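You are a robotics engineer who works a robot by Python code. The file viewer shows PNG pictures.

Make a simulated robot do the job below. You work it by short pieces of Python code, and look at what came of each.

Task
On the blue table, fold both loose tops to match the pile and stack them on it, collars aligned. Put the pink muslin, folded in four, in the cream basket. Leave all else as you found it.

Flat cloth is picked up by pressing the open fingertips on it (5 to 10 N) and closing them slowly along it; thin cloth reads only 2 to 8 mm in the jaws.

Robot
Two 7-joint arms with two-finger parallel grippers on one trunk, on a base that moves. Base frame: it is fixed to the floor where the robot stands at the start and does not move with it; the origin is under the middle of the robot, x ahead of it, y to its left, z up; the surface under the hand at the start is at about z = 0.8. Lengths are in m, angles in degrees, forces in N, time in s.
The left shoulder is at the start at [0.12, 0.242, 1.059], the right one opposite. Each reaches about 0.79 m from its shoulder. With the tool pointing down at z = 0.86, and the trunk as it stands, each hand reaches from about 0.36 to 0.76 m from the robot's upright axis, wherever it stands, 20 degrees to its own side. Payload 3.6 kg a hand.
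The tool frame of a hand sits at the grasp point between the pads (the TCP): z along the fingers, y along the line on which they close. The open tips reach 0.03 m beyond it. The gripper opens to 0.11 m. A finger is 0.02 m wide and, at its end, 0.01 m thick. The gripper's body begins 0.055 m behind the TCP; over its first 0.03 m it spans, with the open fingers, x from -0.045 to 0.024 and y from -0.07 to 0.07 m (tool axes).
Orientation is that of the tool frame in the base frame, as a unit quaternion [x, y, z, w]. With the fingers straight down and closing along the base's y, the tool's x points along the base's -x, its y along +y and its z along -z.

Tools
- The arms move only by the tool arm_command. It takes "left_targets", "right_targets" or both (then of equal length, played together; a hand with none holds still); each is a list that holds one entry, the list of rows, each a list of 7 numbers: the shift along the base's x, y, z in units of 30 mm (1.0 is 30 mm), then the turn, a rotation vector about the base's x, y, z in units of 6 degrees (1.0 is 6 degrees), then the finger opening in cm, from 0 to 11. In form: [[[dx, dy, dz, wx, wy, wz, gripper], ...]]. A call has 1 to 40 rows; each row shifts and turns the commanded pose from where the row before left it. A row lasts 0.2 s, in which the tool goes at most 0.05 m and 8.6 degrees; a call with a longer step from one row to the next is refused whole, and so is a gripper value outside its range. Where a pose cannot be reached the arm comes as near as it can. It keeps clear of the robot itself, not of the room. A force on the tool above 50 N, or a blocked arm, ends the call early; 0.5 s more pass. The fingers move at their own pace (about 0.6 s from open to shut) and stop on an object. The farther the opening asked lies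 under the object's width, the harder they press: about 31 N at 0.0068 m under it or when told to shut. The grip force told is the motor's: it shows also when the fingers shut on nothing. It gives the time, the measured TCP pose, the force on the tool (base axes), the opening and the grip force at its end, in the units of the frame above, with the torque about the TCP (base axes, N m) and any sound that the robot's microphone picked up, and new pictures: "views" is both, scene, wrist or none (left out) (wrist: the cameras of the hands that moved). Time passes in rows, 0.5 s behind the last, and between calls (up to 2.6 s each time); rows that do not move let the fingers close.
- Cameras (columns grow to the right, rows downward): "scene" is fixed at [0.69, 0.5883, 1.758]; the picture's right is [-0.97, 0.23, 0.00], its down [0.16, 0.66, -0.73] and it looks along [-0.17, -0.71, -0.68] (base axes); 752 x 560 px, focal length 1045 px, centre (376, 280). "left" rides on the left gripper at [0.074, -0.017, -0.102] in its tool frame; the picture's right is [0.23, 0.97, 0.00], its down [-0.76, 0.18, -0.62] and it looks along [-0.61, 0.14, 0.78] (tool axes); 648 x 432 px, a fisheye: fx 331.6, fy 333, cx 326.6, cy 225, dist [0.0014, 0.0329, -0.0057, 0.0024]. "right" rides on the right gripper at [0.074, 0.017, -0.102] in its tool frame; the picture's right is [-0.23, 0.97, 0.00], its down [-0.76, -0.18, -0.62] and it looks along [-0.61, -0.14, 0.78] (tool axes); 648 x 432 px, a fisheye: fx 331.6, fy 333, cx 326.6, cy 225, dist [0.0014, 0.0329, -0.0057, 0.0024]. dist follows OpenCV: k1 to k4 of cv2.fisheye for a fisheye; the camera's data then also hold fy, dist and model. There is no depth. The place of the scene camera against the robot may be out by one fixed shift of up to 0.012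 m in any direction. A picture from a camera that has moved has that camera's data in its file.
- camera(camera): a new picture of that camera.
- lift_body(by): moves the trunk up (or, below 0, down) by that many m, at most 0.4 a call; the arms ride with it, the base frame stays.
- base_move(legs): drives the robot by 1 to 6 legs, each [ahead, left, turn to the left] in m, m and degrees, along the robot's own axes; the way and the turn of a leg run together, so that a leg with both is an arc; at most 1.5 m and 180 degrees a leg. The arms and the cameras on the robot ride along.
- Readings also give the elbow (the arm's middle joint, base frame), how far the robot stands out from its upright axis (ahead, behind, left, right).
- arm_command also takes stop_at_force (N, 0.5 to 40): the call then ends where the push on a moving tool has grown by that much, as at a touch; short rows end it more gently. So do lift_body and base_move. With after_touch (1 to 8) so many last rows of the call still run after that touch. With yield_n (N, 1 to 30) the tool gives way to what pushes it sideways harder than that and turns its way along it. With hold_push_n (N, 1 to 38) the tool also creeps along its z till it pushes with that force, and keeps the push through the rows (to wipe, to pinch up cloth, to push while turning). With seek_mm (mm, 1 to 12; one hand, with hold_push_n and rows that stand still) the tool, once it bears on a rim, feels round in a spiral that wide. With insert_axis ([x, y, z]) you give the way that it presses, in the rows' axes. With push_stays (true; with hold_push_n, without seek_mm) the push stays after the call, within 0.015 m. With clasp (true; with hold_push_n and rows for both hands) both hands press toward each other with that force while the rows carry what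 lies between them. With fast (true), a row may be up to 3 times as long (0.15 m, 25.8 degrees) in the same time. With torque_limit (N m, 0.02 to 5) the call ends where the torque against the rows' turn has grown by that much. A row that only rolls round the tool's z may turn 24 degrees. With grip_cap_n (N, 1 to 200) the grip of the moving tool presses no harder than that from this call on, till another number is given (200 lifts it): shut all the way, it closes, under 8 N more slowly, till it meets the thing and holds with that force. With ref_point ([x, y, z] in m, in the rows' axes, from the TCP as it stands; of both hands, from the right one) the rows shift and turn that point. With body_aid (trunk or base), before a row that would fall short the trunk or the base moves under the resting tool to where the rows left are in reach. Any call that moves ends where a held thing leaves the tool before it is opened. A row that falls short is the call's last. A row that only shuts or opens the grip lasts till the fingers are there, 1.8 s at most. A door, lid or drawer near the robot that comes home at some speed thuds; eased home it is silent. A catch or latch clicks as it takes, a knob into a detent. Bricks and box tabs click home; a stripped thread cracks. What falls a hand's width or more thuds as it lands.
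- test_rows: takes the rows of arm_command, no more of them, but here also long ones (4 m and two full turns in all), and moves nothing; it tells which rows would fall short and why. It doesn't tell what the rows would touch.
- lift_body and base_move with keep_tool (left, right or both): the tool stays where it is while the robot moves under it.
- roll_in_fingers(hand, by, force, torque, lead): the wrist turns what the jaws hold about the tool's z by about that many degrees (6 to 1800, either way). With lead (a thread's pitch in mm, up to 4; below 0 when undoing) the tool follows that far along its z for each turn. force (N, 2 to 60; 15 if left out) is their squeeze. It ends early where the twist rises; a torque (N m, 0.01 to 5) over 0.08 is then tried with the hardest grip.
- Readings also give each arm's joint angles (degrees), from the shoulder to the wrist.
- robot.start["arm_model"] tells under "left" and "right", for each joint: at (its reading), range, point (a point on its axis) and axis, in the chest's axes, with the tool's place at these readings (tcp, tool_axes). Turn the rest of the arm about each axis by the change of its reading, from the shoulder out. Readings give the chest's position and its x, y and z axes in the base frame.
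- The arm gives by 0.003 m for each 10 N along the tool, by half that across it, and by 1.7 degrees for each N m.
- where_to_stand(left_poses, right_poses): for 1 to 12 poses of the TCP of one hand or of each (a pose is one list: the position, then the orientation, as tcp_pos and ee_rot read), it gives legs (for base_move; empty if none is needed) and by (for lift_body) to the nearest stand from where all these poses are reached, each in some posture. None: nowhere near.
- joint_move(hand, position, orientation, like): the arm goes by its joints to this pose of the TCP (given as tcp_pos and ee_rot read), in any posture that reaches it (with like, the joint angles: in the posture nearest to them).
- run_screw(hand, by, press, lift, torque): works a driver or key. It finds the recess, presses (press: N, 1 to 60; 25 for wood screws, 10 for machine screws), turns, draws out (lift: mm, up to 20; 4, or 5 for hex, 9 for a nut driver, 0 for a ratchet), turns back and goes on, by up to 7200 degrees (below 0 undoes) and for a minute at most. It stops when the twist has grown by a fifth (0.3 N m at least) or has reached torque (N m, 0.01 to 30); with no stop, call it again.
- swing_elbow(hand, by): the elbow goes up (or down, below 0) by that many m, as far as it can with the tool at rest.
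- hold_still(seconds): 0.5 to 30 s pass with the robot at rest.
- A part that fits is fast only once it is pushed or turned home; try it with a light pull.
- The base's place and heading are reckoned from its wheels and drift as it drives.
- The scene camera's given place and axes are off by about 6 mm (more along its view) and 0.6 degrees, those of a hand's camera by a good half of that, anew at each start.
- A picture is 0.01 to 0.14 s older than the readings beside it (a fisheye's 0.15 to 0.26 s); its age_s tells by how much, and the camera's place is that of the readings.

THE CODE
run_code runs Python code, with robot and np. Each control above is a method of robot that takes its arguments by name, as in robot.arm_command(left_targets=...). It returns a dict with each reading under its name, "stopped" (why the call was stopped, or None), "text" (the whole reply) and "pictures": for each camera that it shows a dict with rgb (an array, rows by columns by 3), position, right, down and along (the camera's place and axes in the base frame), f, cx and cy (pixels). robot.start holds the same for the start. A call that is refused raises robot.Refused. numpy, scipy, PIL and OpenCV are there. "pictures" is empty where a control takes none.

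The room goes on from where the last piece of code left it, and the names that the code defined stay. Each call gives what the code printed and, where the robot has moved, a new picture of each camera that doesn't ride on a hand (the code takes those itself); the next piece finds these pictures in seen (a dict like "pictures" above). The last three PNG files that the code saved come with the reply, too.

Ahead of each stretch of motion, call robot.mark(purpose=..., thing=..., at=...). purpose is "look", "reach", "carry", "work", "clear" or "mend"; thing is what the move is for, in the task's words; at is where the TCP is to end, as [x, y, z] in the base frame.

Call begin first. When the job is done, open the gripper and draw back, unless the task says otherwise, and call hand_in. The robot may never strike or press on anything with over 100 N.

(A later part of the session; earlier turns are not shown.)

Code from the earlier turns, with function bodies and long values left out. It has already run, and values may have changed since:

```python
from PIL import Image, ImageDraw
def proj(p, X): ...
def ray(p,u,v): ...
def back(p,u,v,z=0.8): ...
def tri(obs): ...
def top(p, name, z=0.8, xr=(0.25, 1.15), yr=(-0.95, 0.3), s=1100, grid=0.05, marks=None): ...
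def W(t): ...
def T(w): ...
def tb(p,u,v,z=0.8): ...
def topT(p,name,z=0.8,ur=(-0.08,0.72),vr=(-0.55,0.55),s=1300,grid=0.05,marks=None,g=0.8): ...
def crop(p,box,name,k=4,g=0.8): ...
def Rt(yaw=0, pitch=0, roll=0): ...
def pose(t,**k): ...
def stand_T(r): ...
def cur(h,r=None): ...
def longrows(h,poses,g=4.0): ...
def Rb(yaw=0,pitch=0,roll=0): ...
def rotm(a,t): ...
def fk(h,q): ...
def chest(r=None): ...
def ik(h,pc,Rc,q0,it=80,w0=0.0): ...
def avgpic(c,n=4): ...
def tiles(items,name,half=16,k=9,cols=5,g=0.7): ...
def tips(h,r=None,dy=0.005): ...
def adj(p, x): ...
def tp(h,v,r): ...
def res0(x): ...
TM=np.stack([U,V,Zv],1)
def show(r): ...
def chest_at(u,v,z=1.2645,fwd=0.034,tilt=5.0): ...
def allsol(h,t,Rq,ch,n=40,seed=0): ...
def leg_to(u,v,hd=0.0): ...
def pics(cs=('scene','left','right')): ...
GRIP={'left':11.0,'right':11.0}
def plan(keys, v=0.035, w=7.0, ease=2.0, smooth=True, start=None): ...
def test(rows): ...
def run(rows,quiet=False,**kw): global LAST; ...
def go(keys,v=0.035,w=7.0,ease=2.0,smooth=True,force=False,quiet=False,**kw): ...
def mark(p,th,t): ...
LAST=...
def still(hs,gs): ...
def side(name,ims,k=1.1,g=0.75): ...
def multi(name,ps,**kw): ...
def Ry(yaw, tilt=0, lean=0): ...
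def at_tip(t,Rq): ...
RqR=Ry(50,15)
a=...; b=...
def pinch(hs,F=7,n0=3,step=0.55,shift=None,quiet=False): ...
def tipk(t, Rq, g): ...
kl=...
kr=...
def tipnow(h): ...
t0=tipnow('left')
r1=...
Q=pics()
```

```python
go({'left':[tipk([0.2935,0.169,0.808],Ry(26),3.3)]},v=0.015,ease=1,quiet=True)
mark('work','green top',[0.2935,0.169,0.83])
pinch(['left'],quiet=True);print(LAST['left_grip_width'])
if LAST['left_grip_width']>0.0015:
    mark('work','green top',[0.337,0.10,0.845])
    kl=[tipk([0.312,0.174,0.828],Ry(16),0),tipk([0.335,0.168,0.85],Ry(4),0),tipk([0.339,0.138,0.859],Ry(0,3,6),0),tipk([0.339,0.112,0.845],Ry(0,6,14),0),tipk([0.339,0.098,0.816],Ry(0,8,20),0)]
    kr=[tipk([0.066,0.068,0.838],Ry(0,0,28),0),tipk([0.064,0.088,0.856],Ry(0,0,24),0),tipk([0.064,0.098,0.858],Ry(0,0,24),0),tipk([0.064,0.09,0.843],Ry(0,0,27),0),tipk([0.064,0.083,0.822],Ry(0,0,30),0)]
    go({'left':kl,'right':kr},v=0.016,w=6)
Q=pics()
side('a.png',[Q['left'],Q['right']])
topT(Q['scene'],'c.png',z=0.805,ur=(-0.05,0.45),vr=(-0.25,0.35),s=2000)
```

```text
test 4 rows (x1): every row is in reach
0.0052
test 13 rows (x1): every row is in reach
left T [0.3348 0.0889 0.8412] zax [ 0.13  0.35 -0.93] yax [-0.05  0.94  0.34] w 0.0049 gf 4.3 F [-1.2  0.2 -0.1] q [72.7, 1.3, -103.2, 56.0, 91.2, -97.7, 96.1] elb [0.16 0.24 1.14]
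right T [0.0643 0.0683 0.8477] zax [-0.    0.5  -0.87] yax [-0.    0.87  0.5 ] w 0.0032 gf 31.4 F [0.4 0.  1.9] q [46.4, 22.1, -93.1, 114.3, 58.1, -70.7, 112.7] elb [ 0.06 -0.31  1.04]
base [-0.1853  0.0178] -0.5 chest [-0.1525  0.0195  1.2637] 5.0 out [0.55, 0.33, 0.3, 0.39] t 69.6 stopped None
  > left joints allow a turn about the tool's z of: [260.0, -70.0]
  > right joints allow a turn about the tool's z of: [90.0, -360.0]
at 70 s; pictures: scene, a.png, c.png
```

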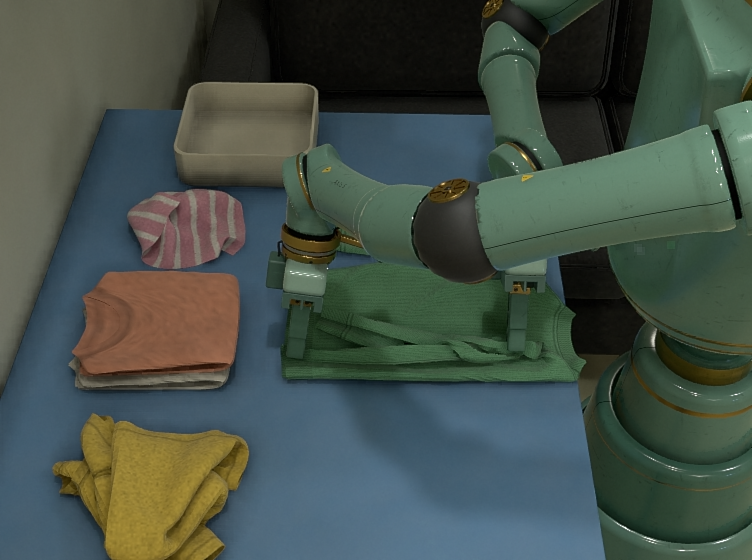

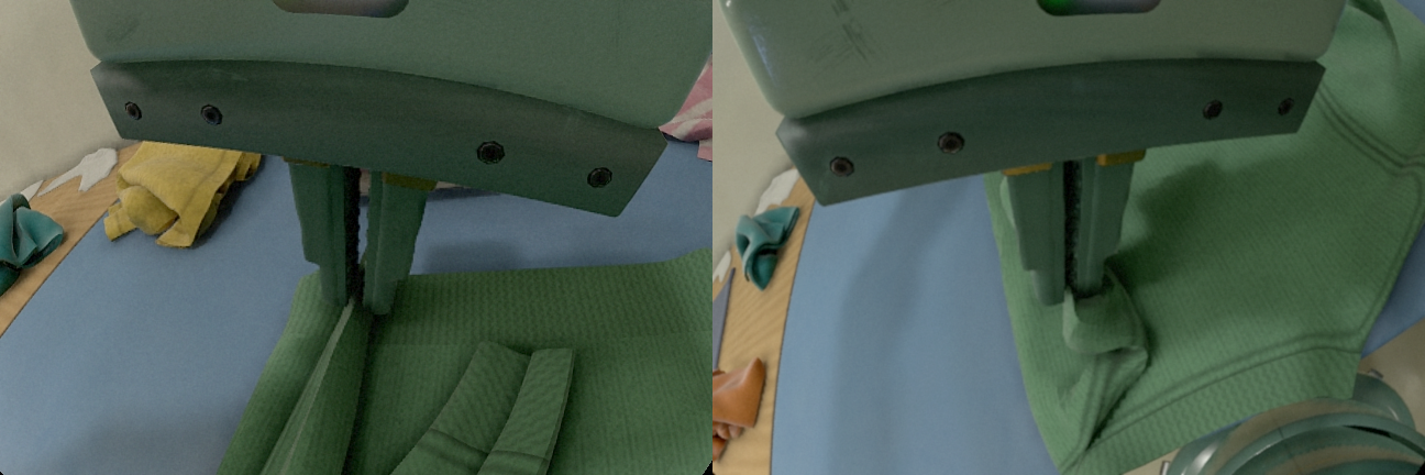

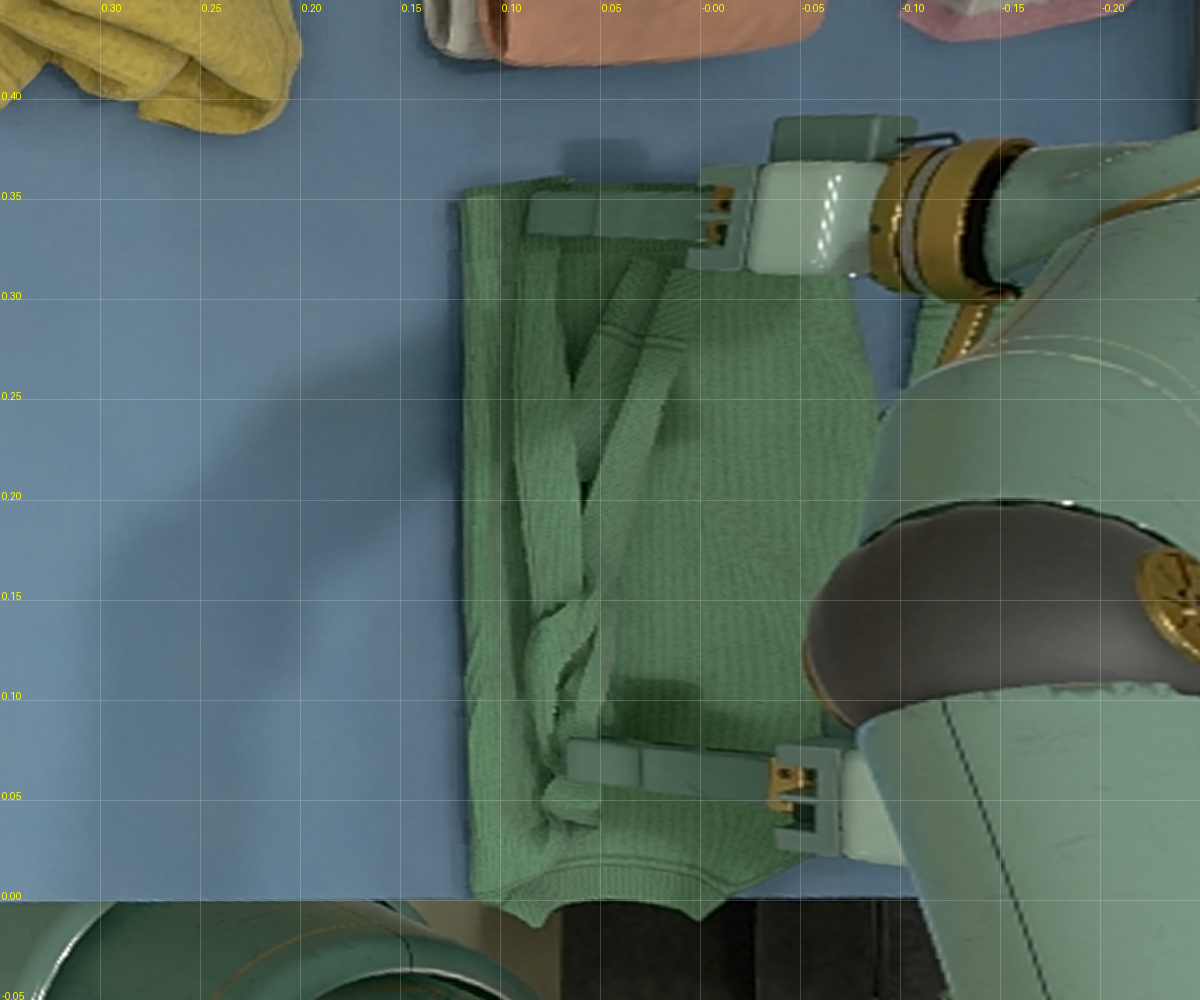

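```python
mark('clear','green top',[0.335,0.075,0.89])
tl,tr=tipnow('left'),tipnow('right')
r1=plan({'left':[tipk(tl+[0,-0.007,0.005],Ry(0,8,20),2.3),tipk(tl+[0,-0.018,0.045],Ry(0,8,18),2.6)],'right':[tipk(tr+[0,-0.007,0.005],Ry(0,0,30),2.2),tipk(tr+[0,-0.022,0.045],Ry(0,0,27),2.6)]},v=[0.004,0.02],ease=0.5);run(r1,quiet=True)
mark('reach','green top',[0.335,-0.06,0.83])
go({'left':[tipk([0.27,0.14,0.90],Ry(-10,4,10),3),tipk([0.12,0.10,0.91],Ry(-30),3.3),tipk([0.075,-0.02,0.90],Ry(-45),3.5),tipk([0.072,-0.115,0.875],Ry(-50),3.6)],
    'right':[tipk([0.10,-0.07,0.90],Ry(0,0,15),3),tipk([0.24,-0.14,0.91],Ry(0,0,5),3.3),tipk([0.32,-0.11,0.90],Ry(0),3.3),tipk([0.33,-0.06,0.875],Ry(0),3.3)]},v=0.04,w=7)
Q=pics()
side('a.png',[Q['left'],Q['right']])
a=np.array(topT(Q['left'],None,z=0.803,ur=(-0.02,0.20),vr=(-0.2,0.02),s=3200,grid=0.02));b=np.array(topT(Q['right'],None,z=0.803,ur=(0.2,0.42),vr=(-0.2,0.02),s=3200,grid=0.02))
n=min(len(a),len(b));Image.fromarray(np.concatenate([a[:n],b[:n]],1)).save('b.png')
topT(Q['scene'],'c.png',z=0.805,ur=(-0.05,0.45),vr=(-0.25,0.35),s=2000)
```

```text
test 15 rows (x1): left hand would fall short: row 11, 12, 13 (row 11: the arm would meet the robot's body; short by 0.016 m and 2.0 degrees; no clear posture reaches the last pose from here; it does with the base -0.1 m ahead and 0.0 to the left and the trunk moved by -0.15; with body_aid the robot looks for a place from which the rows are in reach)
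Traceback (most recent call last):
  File "code26", line 6, in <module>
    go({'left':[tipk([0.27,0.14,0.90],Ry(-10,4,10),3),tipk([0.12,0.10,0.91],Ry(-30),3.3),tipk([0.075,-0.02,0.90],Ry(-45),3.5),tipk([0.072,-0.115,0.875],Ry(-50),3.6)],
    ~~^^^^^^^^^^^^^^^^^^^^^^^^^^^^^^^^^^^^^^^^^^^^^^^^^^^^^^^^^^^^^^^^^^^^^^^^^^^^^^^^^^^^^^^^^^^^^^^^^^^^^^^^^^^^^^^^^^^^^^^^^^^^^^^^^^^^^^^^^^^^^^^^^^^^^^^^^^^^^^^^
  File "code12", line 50, in go
    raise RuntimeError('would fall short; not run')
RuntimeError: would fall short; not run
at 72 s; pictures: scene
```

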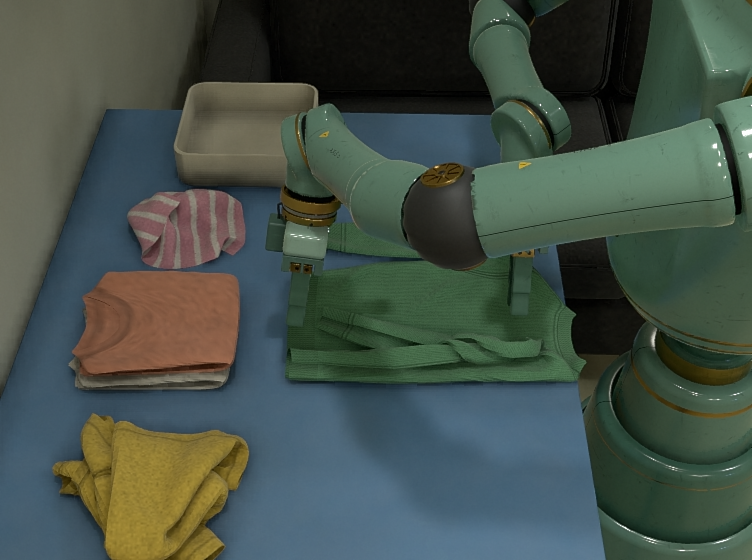

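```python
kR=[tipk([0.11,-0.08,0.90],Ry(0,0,15),3),tipk([0.25,-0.15,0.91],Ry(0,0,5),3.3),tipk([0.32,-0.11,0.90],Ry(0),3.3),tipk([0.33,-0.06,0.865],Ry(0),3.3)]
kL=[tipk([0.28,0.14,0.89],Ry(-10,4,10),3),tipk([0.15,0.10,0.89],Ry(-35),3.3),tipk([0.10,-0.02,0.88],Ry(-50),3.5),tipk([0.075,-0.125,0.86],Ry(-50),3.6)]
ok=test(plan({'left':kL+[tipk([0.072,-0.13,0.80],Ry(-50),3.6)],'right':kR+[tipk([0.33,-0.06,0.80],Ry(0),3.3)]},v=0.04))
if ok:
    go({'left':kL,'right':kR},v=0.04,w=7)
    Q=pics()
    side('a.png',[Q['left'],Q['right']])
    def two(name,A,B):
        a=np.array(A);b=np.array(B);n=min(len(a),len(b));Image.fromarray(np.concatenate([a[:n],b[:n]],1)).save(name)
    two('b.png',topT(Q['left'],None,z=0.803,ur=(-0.02,0.20),vr=(-0.2,0.02),s=3200,grid=0.02),topT(Q['right'],None,z=0.803,ur=(0.2,0.42),vr=(-0.2,0.02),s=3200,grid=0.02))
    topT(Q['scene'],'c.png',z=0.805,ur=(-0.05,0.45),vr=(-0.25,0.35),s=2000)
```

```text
test 18 rows (x1): every row is in reach
test 16 rows (x1): every row is in reach
left T [ 0.0751 -0.1244  0.8901] zax [ 0. -0. -1.] yax [0.77 0.64 0.  ] w 0.036 gf 0.2 F [-0.5  0.2  0.4] q [69.5, -14.1, -103.7, 87.9, 95.7, -99.4, 87.5] elb [0.13 0.15 1.13]
right T [ 0.3296 -0.0595  0.8953] zax [-0.01  0.   -1.  ] yax [-0.  1.  0.] w 0.0316 gf 0.1 F [-0.2 -0.1  0.1] q [74.0, 15.0, -89.7, 70.2, 101.0, -93.9, 84.3] elb [ 0.15 -0.28  1.15]
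base [-0.1853  0.0178] -0.5 chest [-0.1524  0.0195  1.2642] 5.0 out [0.57, 0.33, 0.31, 0.36] t 75.7 stopped None
  > left joints allow a turn about the tool's z of: [260.0, -80.0]
  > right joints allow a turn about the tool's z of: [90.0, -250.0]
at 76 s; pictures: scene, a.png, b.png, c.png
```

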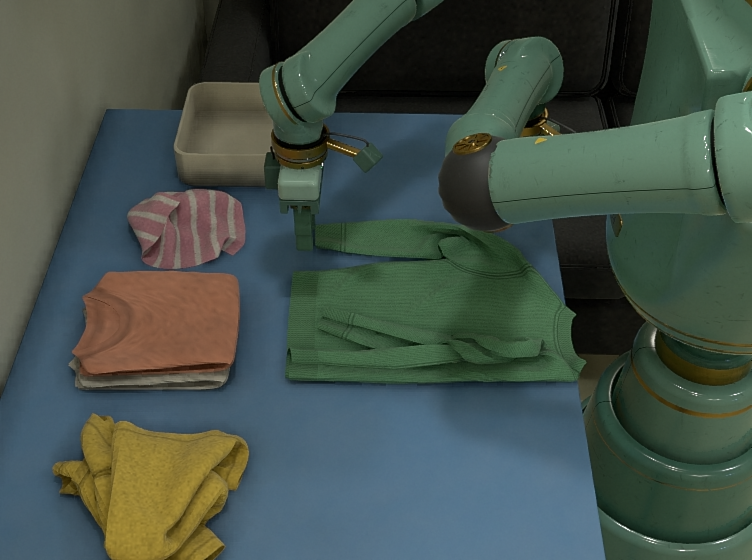

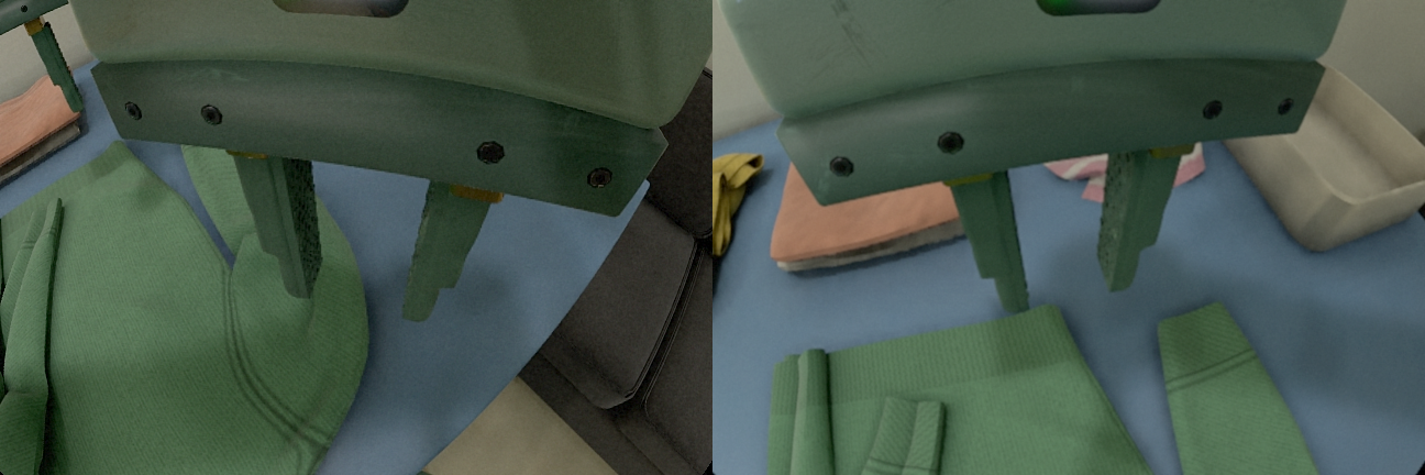

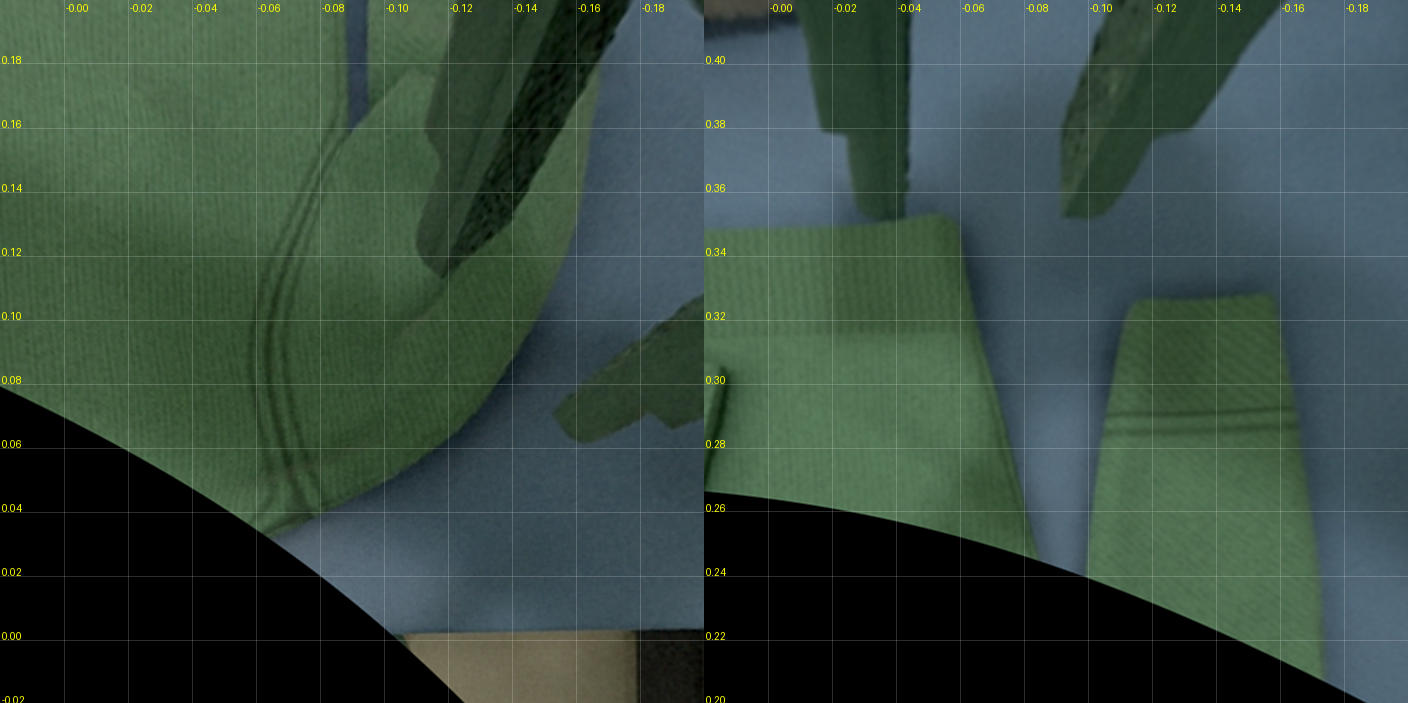

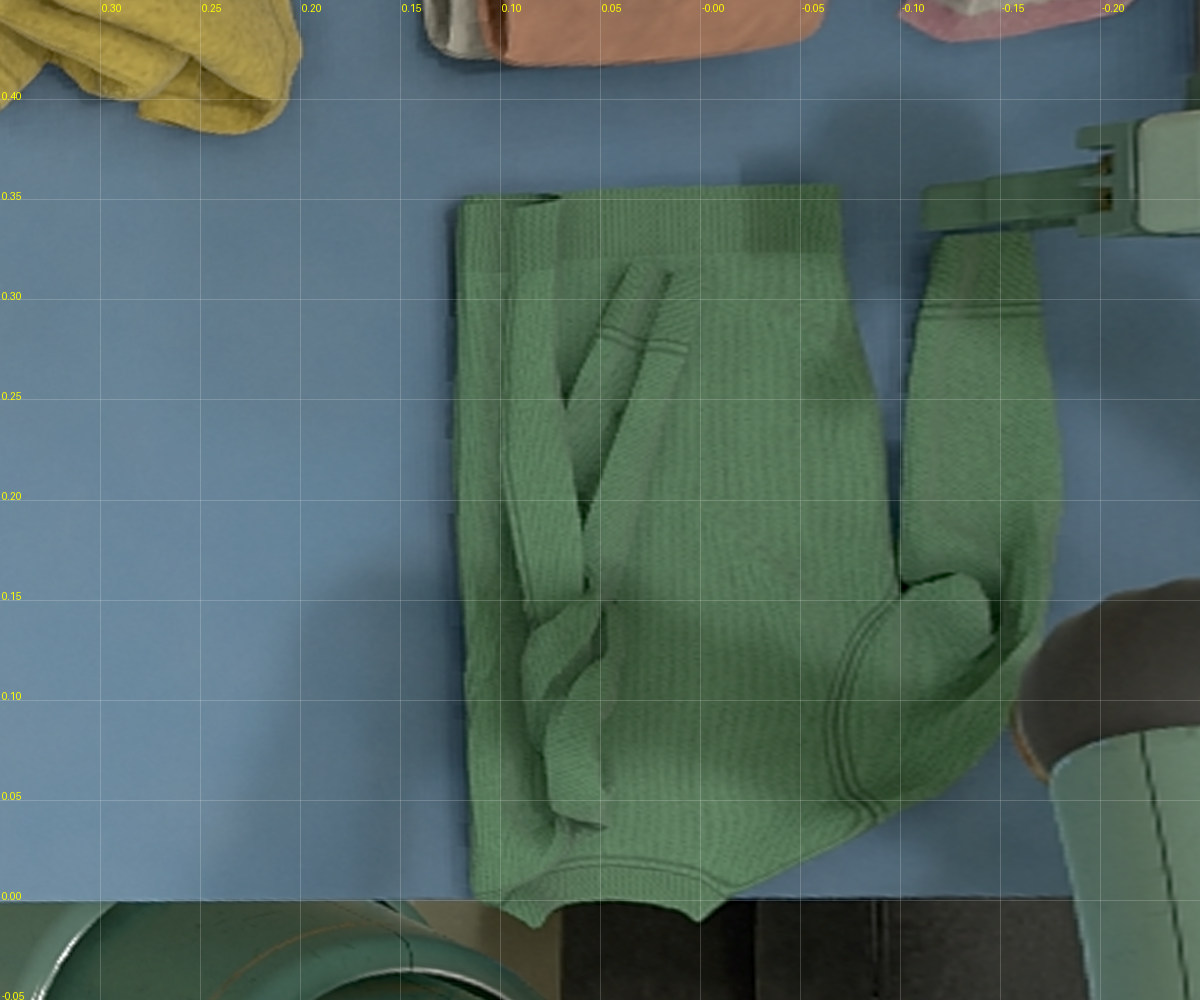

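```python
go({'left':[tipk([0.0765,-0.109,0.83],Ry(-45),3.6),tipk([0.0765,-0.109,0.809],Ry(-45),3.6)],'right':[tipk([0.332,-0.049,0.83],Ry(-4),2.6),tipk([0.332,-0.049,0.806],Ry(-4),2.6)]},v=0.018,ease=1,quiet=True)
mark('work','green top',[0.332,-0.04,0.83])
pinch(['left','right'],shift={'right':[0,0.009,0],'left':[0.005,0.005,0]})
Q=pics()
side('a.png',[Q['left'],Q['right']])
```

```text
test 5 rows (x1): every row is in reach
left T [ 0.0801 -0.1051  0.8301] zax [-0.  0. -1.] yax [ 0.71  0.71 -0.  ] w 0.0046 gf 5.8 F [-0.9 -0.5  5.3] q [63.1, -11.1, -107.2, 83.1, 87.5, -92.8, 85.6] elb [0.12 0.17 1.1 ]
right T [ 0.332  -0.0412  0.8291] zax [ 0. -0. -1.] yax [ 0.07  1.   -0.  ] w 0.0026 gf 31.1 F [ 0.1 -2.3  9. ] q [67.4, 7.2, -90.1, 55.7, 93.5, -85.7, 80.3] elb [ 0.14 -0.24  1.12]
base [-0.1853  0.0178] -0.6 chest [-0.1537  0.0194  1.2643] 5.0 out [0.57, 0.33, 0.3, 0.32] t 79.9 stopped None
  > left joints allow a turn about the tool's z of: [250.0, -90.0]
  > right joints allow a turn about the tool's z of: [90.0, -250.0]
at 82 s; pictures: scene, a.png
```

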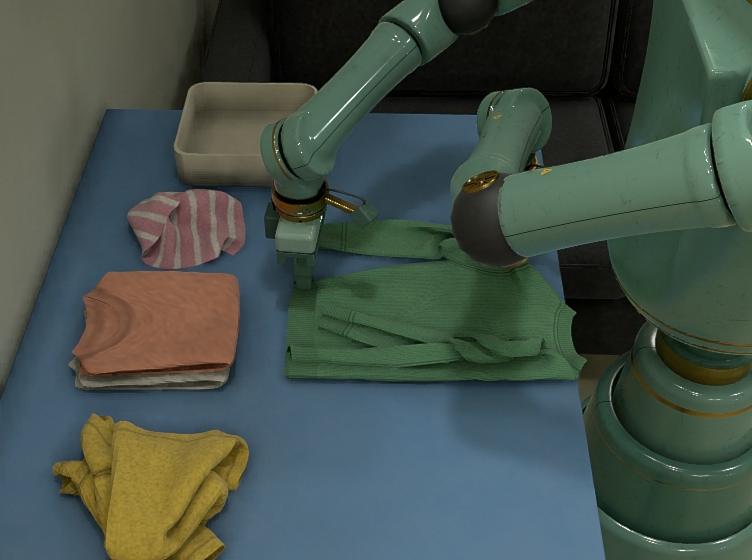

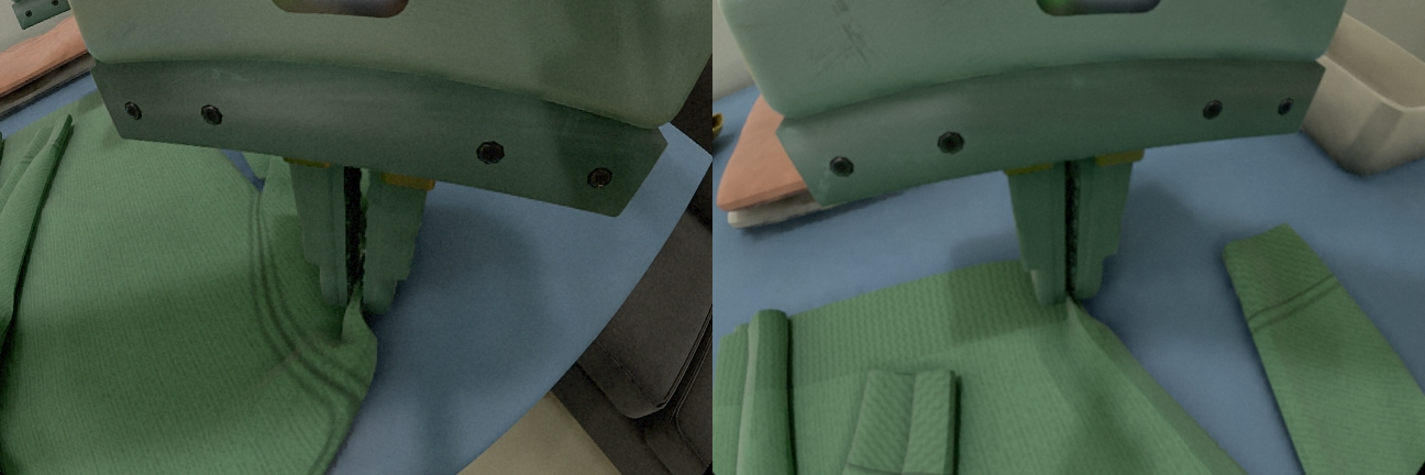

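```python
mark('work','green top',[0.078,0.02,0.845])
kl=[tipk([0.080,-0.094,0.832],Ry(-40,0,0),0),tipk([0.080,-0.065,0.858],Ry(-30,0,-4),0),tipk([0.080,-0.035,0.865],Ry(-20,0,-10),0),tipk([0.080,-0.008,0.85],Ry(-10,0,-20),0),tipk([0.080,0.008,0.821],Ry(-5,0,-28),0)]
kr=[tipk([0.333,-0.040,0.812],Ry(-3,2,0),0),tipk([0.334,-0.036,0.822],Ry(-2,4,-4),0),tipk([0.334,-0.030,0.824],Ry(0,6,-9),0),tipk([0.334,-0.023,0.82],Ry(0,8,-15),0),tipk([0.334,-0.018,0.812],Ry(0,10,-20),0)]
go({'left':kl,'right':kr},v=0.02,w=6)
Q=pics()
side('a.png',[Q['left'],Q['right']])
topT(Q['scene'],'c.png',z=0.805,ur=(-0.05,0.45),vr=(-0.25,0.35),s=2000)
```

```text
test 12 rows (x1): every row is in reach
left T [0.0831 0.0239 0.8445] zax [-0.04 -0.47 -0.88] yax [ 0.07  0.88 -0.47] w 0.0043 gf 5.3 F [0.1 0.4 0. ] q [53.0, 31.2, -97.1, 116.7, 63.4, -63.7, 103.5] elb [0.08 0.4  1.07]
right T [ 0.3291 -0.0066  0.8373] zax [ 0.16 -0.34 -0.93] yax [ 0.06  0.94 -0.34] w 0.0023 gf 30.3 F [ 0.1 -0.2 -0.4] q [69.3, -7.4, -99.9, 47.4, 86.0, -98.4, 96.3] elb [ 0.14 -0.16  1.13]
base [-0.1853  0.0178] -0.5 chest [-0.1524  0.0199  1.2642] 5.0 out [0.55, 0.33, 0.44, 0.3] t 85.6 stopped None
  > left joints allow a turn about the tool's z of: [330.0, -100.0]
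  > right joints allow a turn about the tool's z of: [70.0, -260.0]
at 87 s; pictures: scene, a.png, c.png
```

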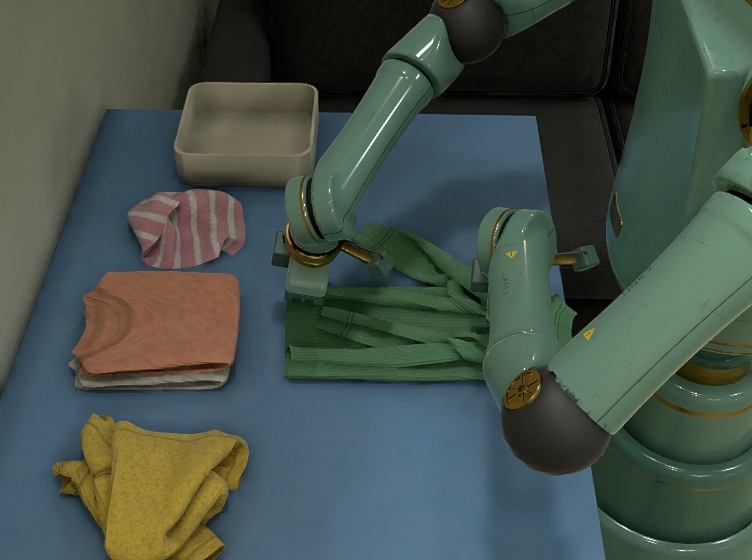

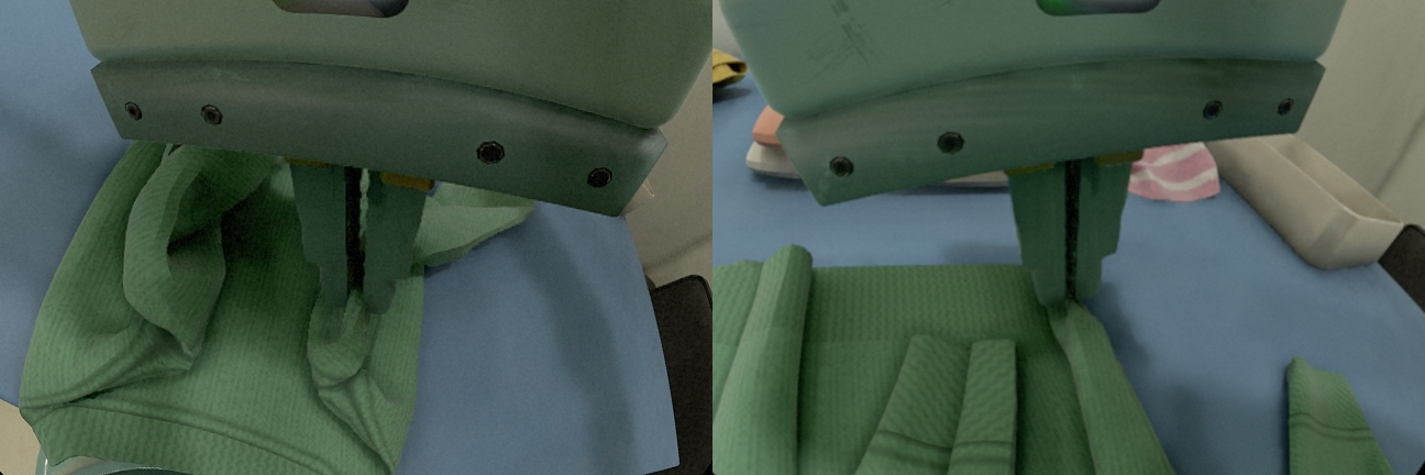

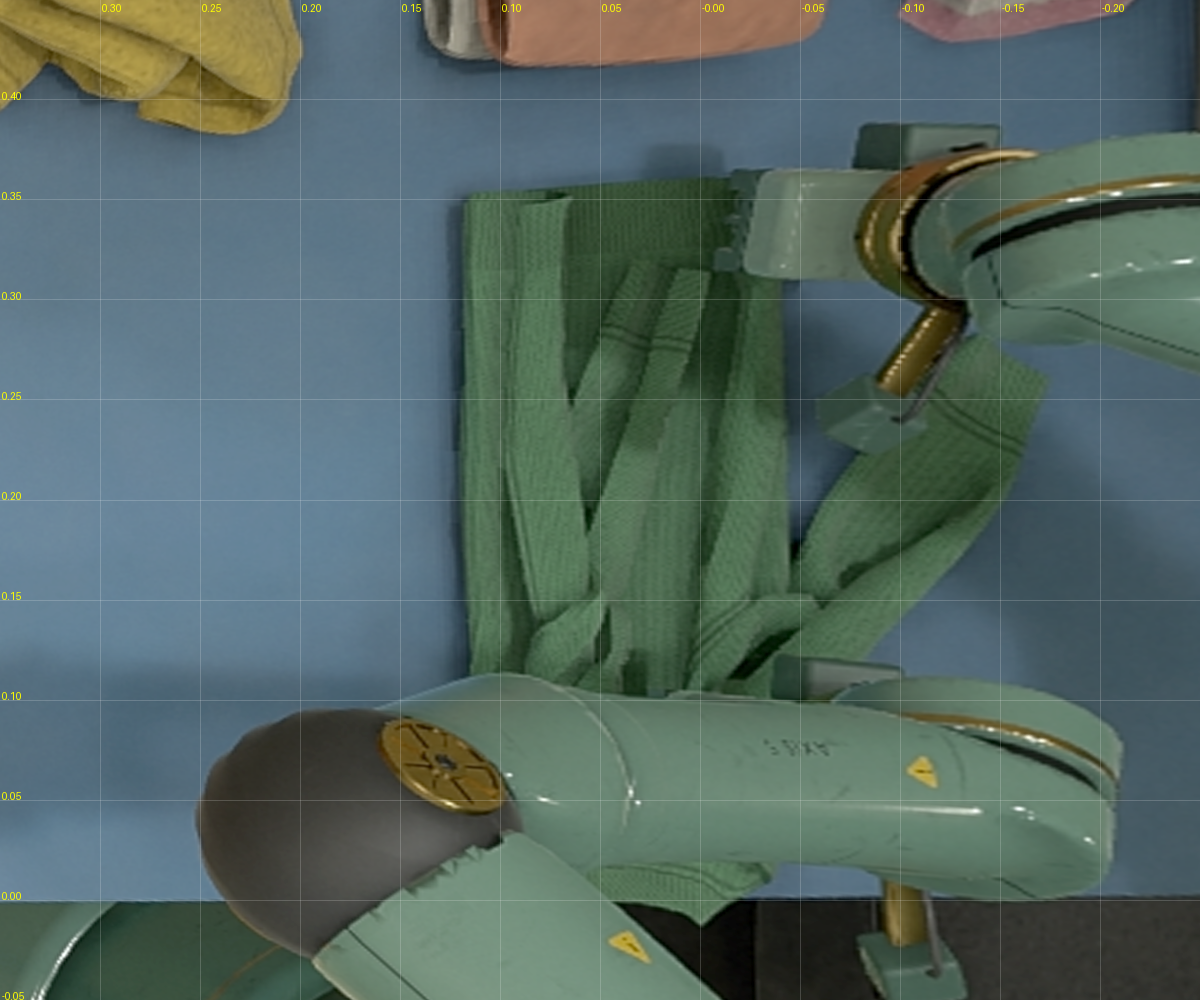

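```python
mark('clear','green top',[0.33,-0.0,0.88])
tr=tipnow('right')
run(plan({'right':[tipk(tr+[0,0.007,0.004],Ry(0,10,-20),2.0),tipk(tr+[0,0.012,0.035],Ry(0,10,-17),2.4)]},v=[0.004,0.02],ease=0.5),quiet=True)
mark('reach','green top',[0.245,-0.148,0.83])
go({'right':[tipk([0.31,-0.06,0.865],Ry(-12,5,-8),2.6),tipk([0.246,-0.148,0.85],Ry(-25),2.8)]},v=0.03)
Q=pics()
side('a.png',[Q['left'],Q['right']])
topT(Q['right'],'b.png',z=0.803,ur=(0.12,0.36),vr=(-0.24,0.04),s=3500,grid=0.02)
```

```text
test 8 rows (x1): every row is in reach
left T [0.0832 0.0238 0.8445] zax [-0.04 -0.47 -0.88] yax [ 0.07  0.88 -0.47] w 0.0043 gf 5.7 F [-0.1  0.4  0. ] q [53.0, 31.2, -97.1, 116.7, 63.4, -63.7, 103.5] elb [0.08 0.4  1.07]
right T [ 0.246  -0.1476  0.8796] zax [-0.    0.01 -1.  ] yax [0.43 0.9  0.  ] w 0.0273 gf 0.1 F [-0.4  0.3  0.3] q [69.5, 36.9, -91.9, 99.3, 93.9, -91.2, 117.2] elb [ 0.1  -0.39  1.15]
base [-0.1853  0.0178] -0.5 chest [-0.1524  0.0197  1.2644] 5.0 out [0.49, 0.33, 0.44, 0.47] t 91.9 stopped None
  > right joints allow a turn about the tool's z of: [50.0, -290.0]
at 94 s; pictures: scene, a.png, b.png
```

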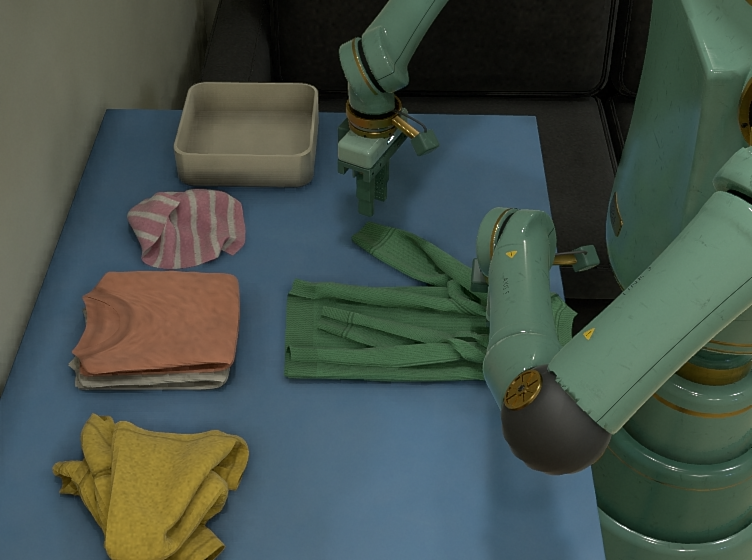

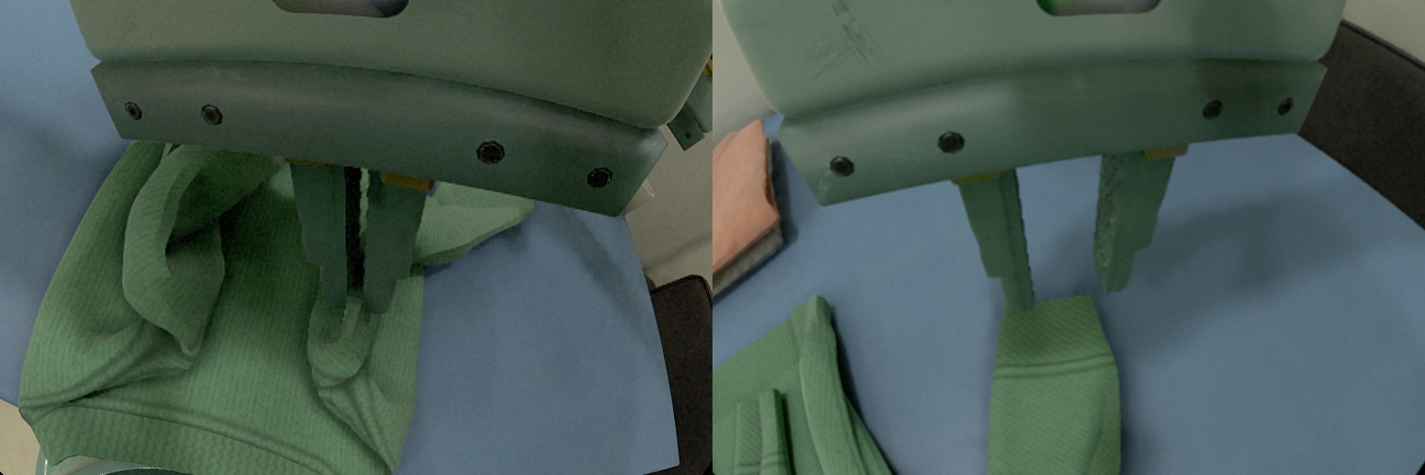

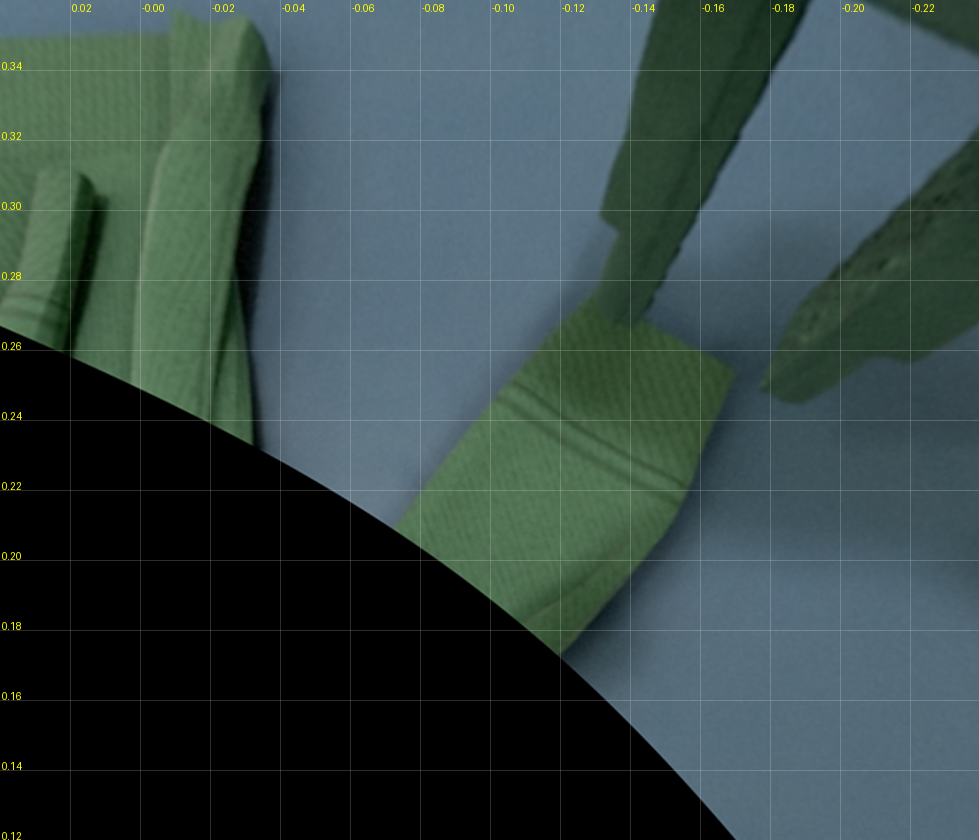

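```python
def pinch(hs,F=7,n0=3,step=0.55,shift=None,quiet=False,last=0.9):
    g0=max(GRIP[h] for h in hs);n=max(2,int(np.ceil((g0-last)/step)))
    n=min(n,max(1,int((min(GRIP[h] for h in hs)-last)/0.34)))
    rows={}
    for h in hs:
        gs=[GRIP[h]]*n0+[GRIP[h]+(last-GRIP[h])*(i+1)/n for i in range(n)]+[0,0]
        sh=TM@np.asarray((shift or {}).get(h,[0,0,0]),float)/0.03
        gp=[GRIP[h]]+gs
        rows[h]=[[*map(float,sh*(gp[i]-g)/GRIP[h]),0,0,0,float(g)] for i,g in enumerate(gs)]
    r=run(rows,hold_push_n=F,quiet=True)
    if not quiet: show(r)
    else: print({h:(r[h+'_grip_width'],r[h+'_finger_force'],np.round(tipnow(h),4)) for h in hs})
    return r
go({'right':[tipk([0.243,-0.150,0.806],Ry(-22),2.8)]},v=0.016,ease=1,quiet=True)
mark('work','green top',[0.243,-0.150,0.83])
pinch(['right'],quiet=True)
if LAST['right_grip_width']>0.0015:
    mark('work','green top',[0.313,0.06,0.85])
    kr=[tipk([0.258,-0.135,0.84],Ry(-20),0),tipk([0.285,-0.08,0.878],Ry(-12,3,0),0),tipk([0.303,-0.01,0.888],Ry(0,6,-5),0),tipk([0.311,0.04,0.865],Ry(6,10,-12),0),tipk([0.314,0.062,0.824],Ry(8,12,-18),0)]
    kl=[tipk([0.079,0.008,0.832],Ry(-5,0,-28),0),tipk([0.078,0.008,0.845],Ry(-5,0,-28),0),tipk([0.078,0.008,0.848],Ry(-5,0,-28),0),tipk([0.078,0.006,0.838],Ry(-5,0,-28),0),tipk([0.078,0.004,0.821],Ry(-5,0,-28),0)]
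    go({'left':kl,'right':kr},v=0.025,w=6)
Q=pics()
side('a.png',[Q['left'],Q['right']])
topT(Q['scene'],'c.png',z=0.805,ur=(-0.05,0.45),vr=(-0.25,0.35),s=2000)
```

```text
test 4 rows (x1): every row is in reach
{'right': (0.0038, 22.1, array([ 0.2431, -0.1493,  0.7993]))}
test 14 rows (x1): every row is in reach
left T [0.0794 0.0182 0.8475] zax [-0.04 -0.47 -0.88] yax [ 0.08  0.88 -0.47] w 0.0043 gf 5.2 F [-0.2  0.5  0.2] q [52.8, 30.2, -96.9, 117.0, 63.5, -65.0, 104.4] elb [0.08 0.39 1.07]
right T [0.3073 0.069  0.8492] zax [ 0.24 -0.28 -0.93] yax [-0.07  0.95 -0.3 ] w 0.0038 gf 22.0 F [ 0.2 -0.5 -0.5] q [68.7, -15.7, -100.2, 45.5, 82.9, -97.0, 94.1] elb [ 0.13 -0.11  1.13]
base [-0.1853  0.0178] -0.5 chest [-0.1524  0.0197  1.2644] 5.0 out [0.52, 0.33, 0.43, 0.31] t 104.5 stopped None
  > left joints allow a turn about the tool's z of: [340.0, -100.0]
  > right joints allow a turn about the tool's z of: [80.0, -260.0]
at 106 s; pictures: scene, a.png, c.png
```

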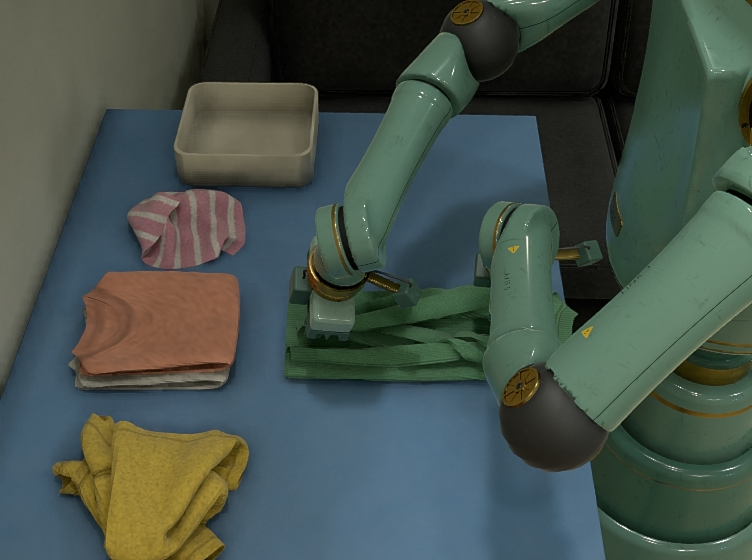

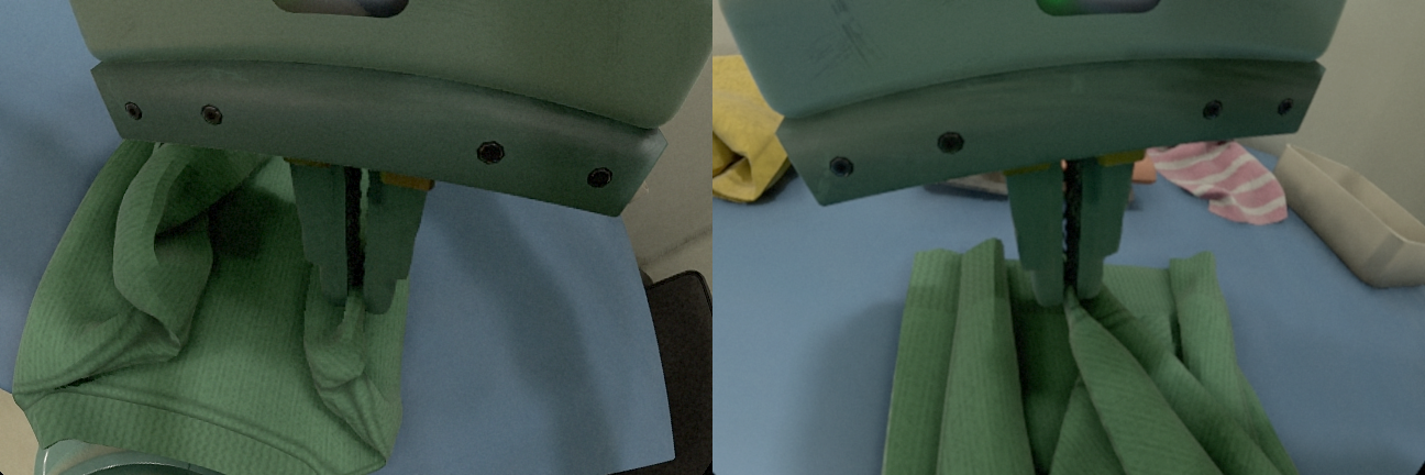

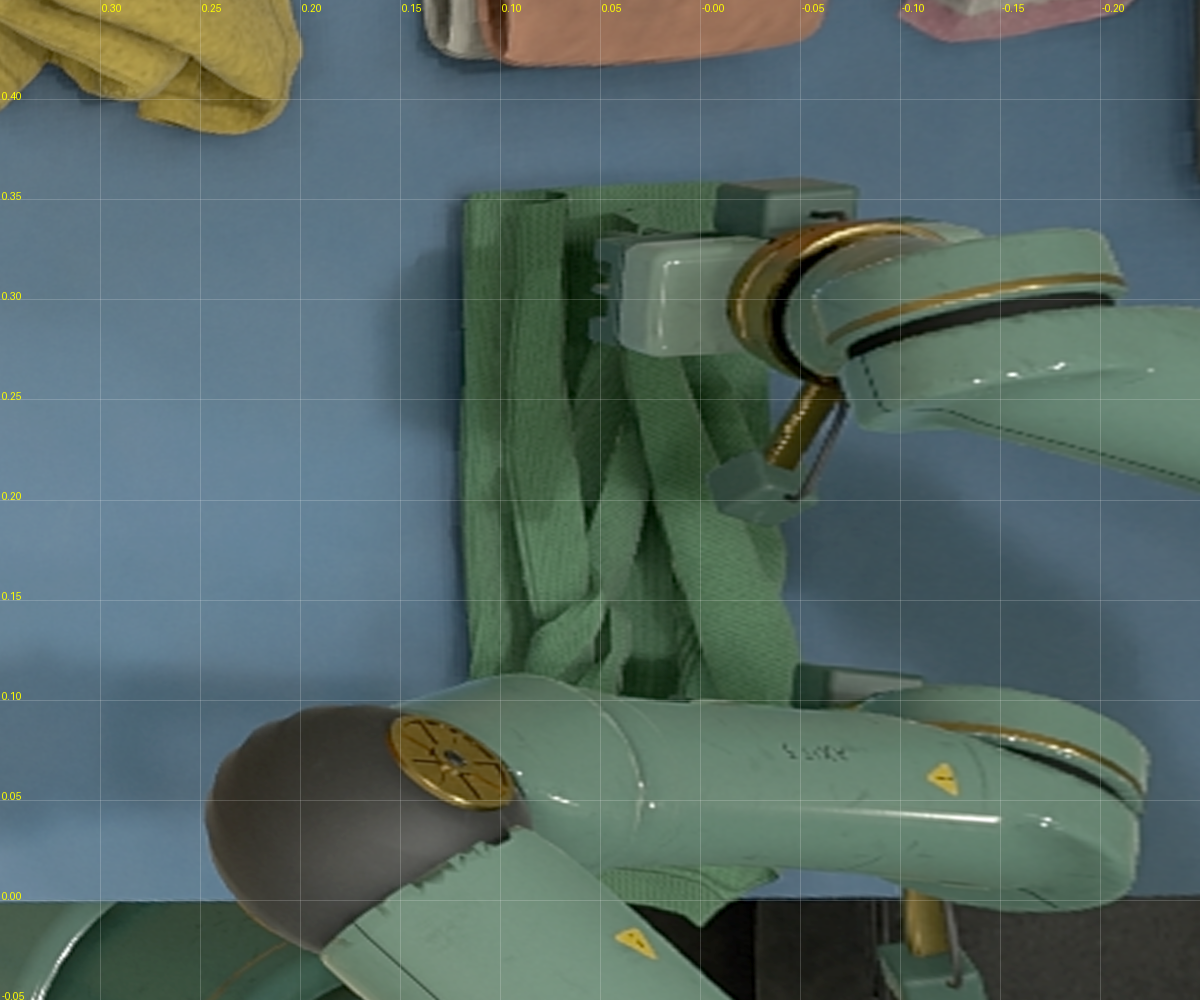

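```python
mark('clear','green top',[0.31,0.07,0.89])
tl,tr=tipnow('left'),tipnow('right')
run(plan({'left':[tipk(tl+[0,0.007,0.005],Ry(-5,0,-28),2.2),tipk(tl+[0,0.02,0.045],Ry(-5,0,-25),2.6)],'right':[tipk(tr+[0,0.006,0.005],Ry(8,12,-18),2.0),tipk(tr+[0,0.012,0.045],Ry(8,10,-15),2.4)]},v=[0.004,0.02],ease=0.5),quiet=True)
mark('reach','green top',[0.335,0.10,0.83])
go({'left':[tipk([0.12,0.13,0.92],Ry(-35,0,-10),3),tipk([0.25,0.17,0.94],Ry(-90,10),3.6)],'right':[tipk([0.29,0.0,0.92],Ry(40,8,-5),3),tipk([0.25,-0.06,0.94],Ry(90,10),3.6)]},v=0.04,w=8)
Q=pics()
side('a.png',[Q['left'],Q['right']])
kw=dict(z=0.805,ur=(-0.05,0.65),vr=(-0.15,0.25),s=1200)
multi('b.png',[Q['scene'],Q['left'],Q['right']],**kw)
def ps(t,Rq): return list(map(float,W(at_tip(t,Rq))))+list(map(float,Rq.as_quat()))
for uf,ln in [(0.58,10),(0.58,20),(0.58,30),(0.6,30),(0.63,45)]:
    Ls=[ps([0.24,0.11,0.8],Ry(-90,10)),ps([uf,0.125,0.85],Ry(-90,10,ln))]
    Rs=[ps([0.24,-0.01,0.8],Ry(90,10)),ps([uf,0.0,0.85],Ry(90,10,-ln))]
    print(uf,ln,stand_T(robot.where_to_stand(left_poses=Ls,right_poses=Rs)))
```

```text
test 14 rows (x1): every row is in reach
left T [0.2506 0.1752 0.9694] zax [ 0.   -0.17 -0.99] yax [1. 0. 0.] w 0.0354 gf 0.2 F [-0.4  0.2 -0.3] q [77.9, 44.2, -88.0, 108.3, 106.0, -90.0, 1.1] elb [0.1  0.46 1.19]
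right T [ 0.2503 -0.065   0.9689] zax [ 0.01  0.17 -0.98] yax [-1.    0.   -0.01] w 0.0368 gf 0.1 F [-0.1  0.1  0.5] q [73.4, 31.0, -82.4, 103.6, 103.8, -97.3, 10.0] elb [ 0.13 -0.36  1.16]
base [-0.1853  0.0178] -0.5 chest [-0.1525  0.0197  1.2645] 5.0 out [0.49, 0.33, 0.5, 0.44] t 111.9 stopped None
  > left joints allow a turn about the tool's z of: [180.0, -190.0]
  > right joints allow a turn about the tool's z of: [170.0, -190.0]
0.58 10 None
0.58 20 (array([-0.185,  0.018]), -1.9, -0.3)
0.58 30 (array([-0.185,  0.018]), -1.9, -0.3)
0.6 30 (array([-0.185,  0.018]), -1.9, -0.3)
0.63 45 (array([-0.185,  0.018]), -1.9, -0.3)
at 112 s; pictures: scene, a.png, b.png
```

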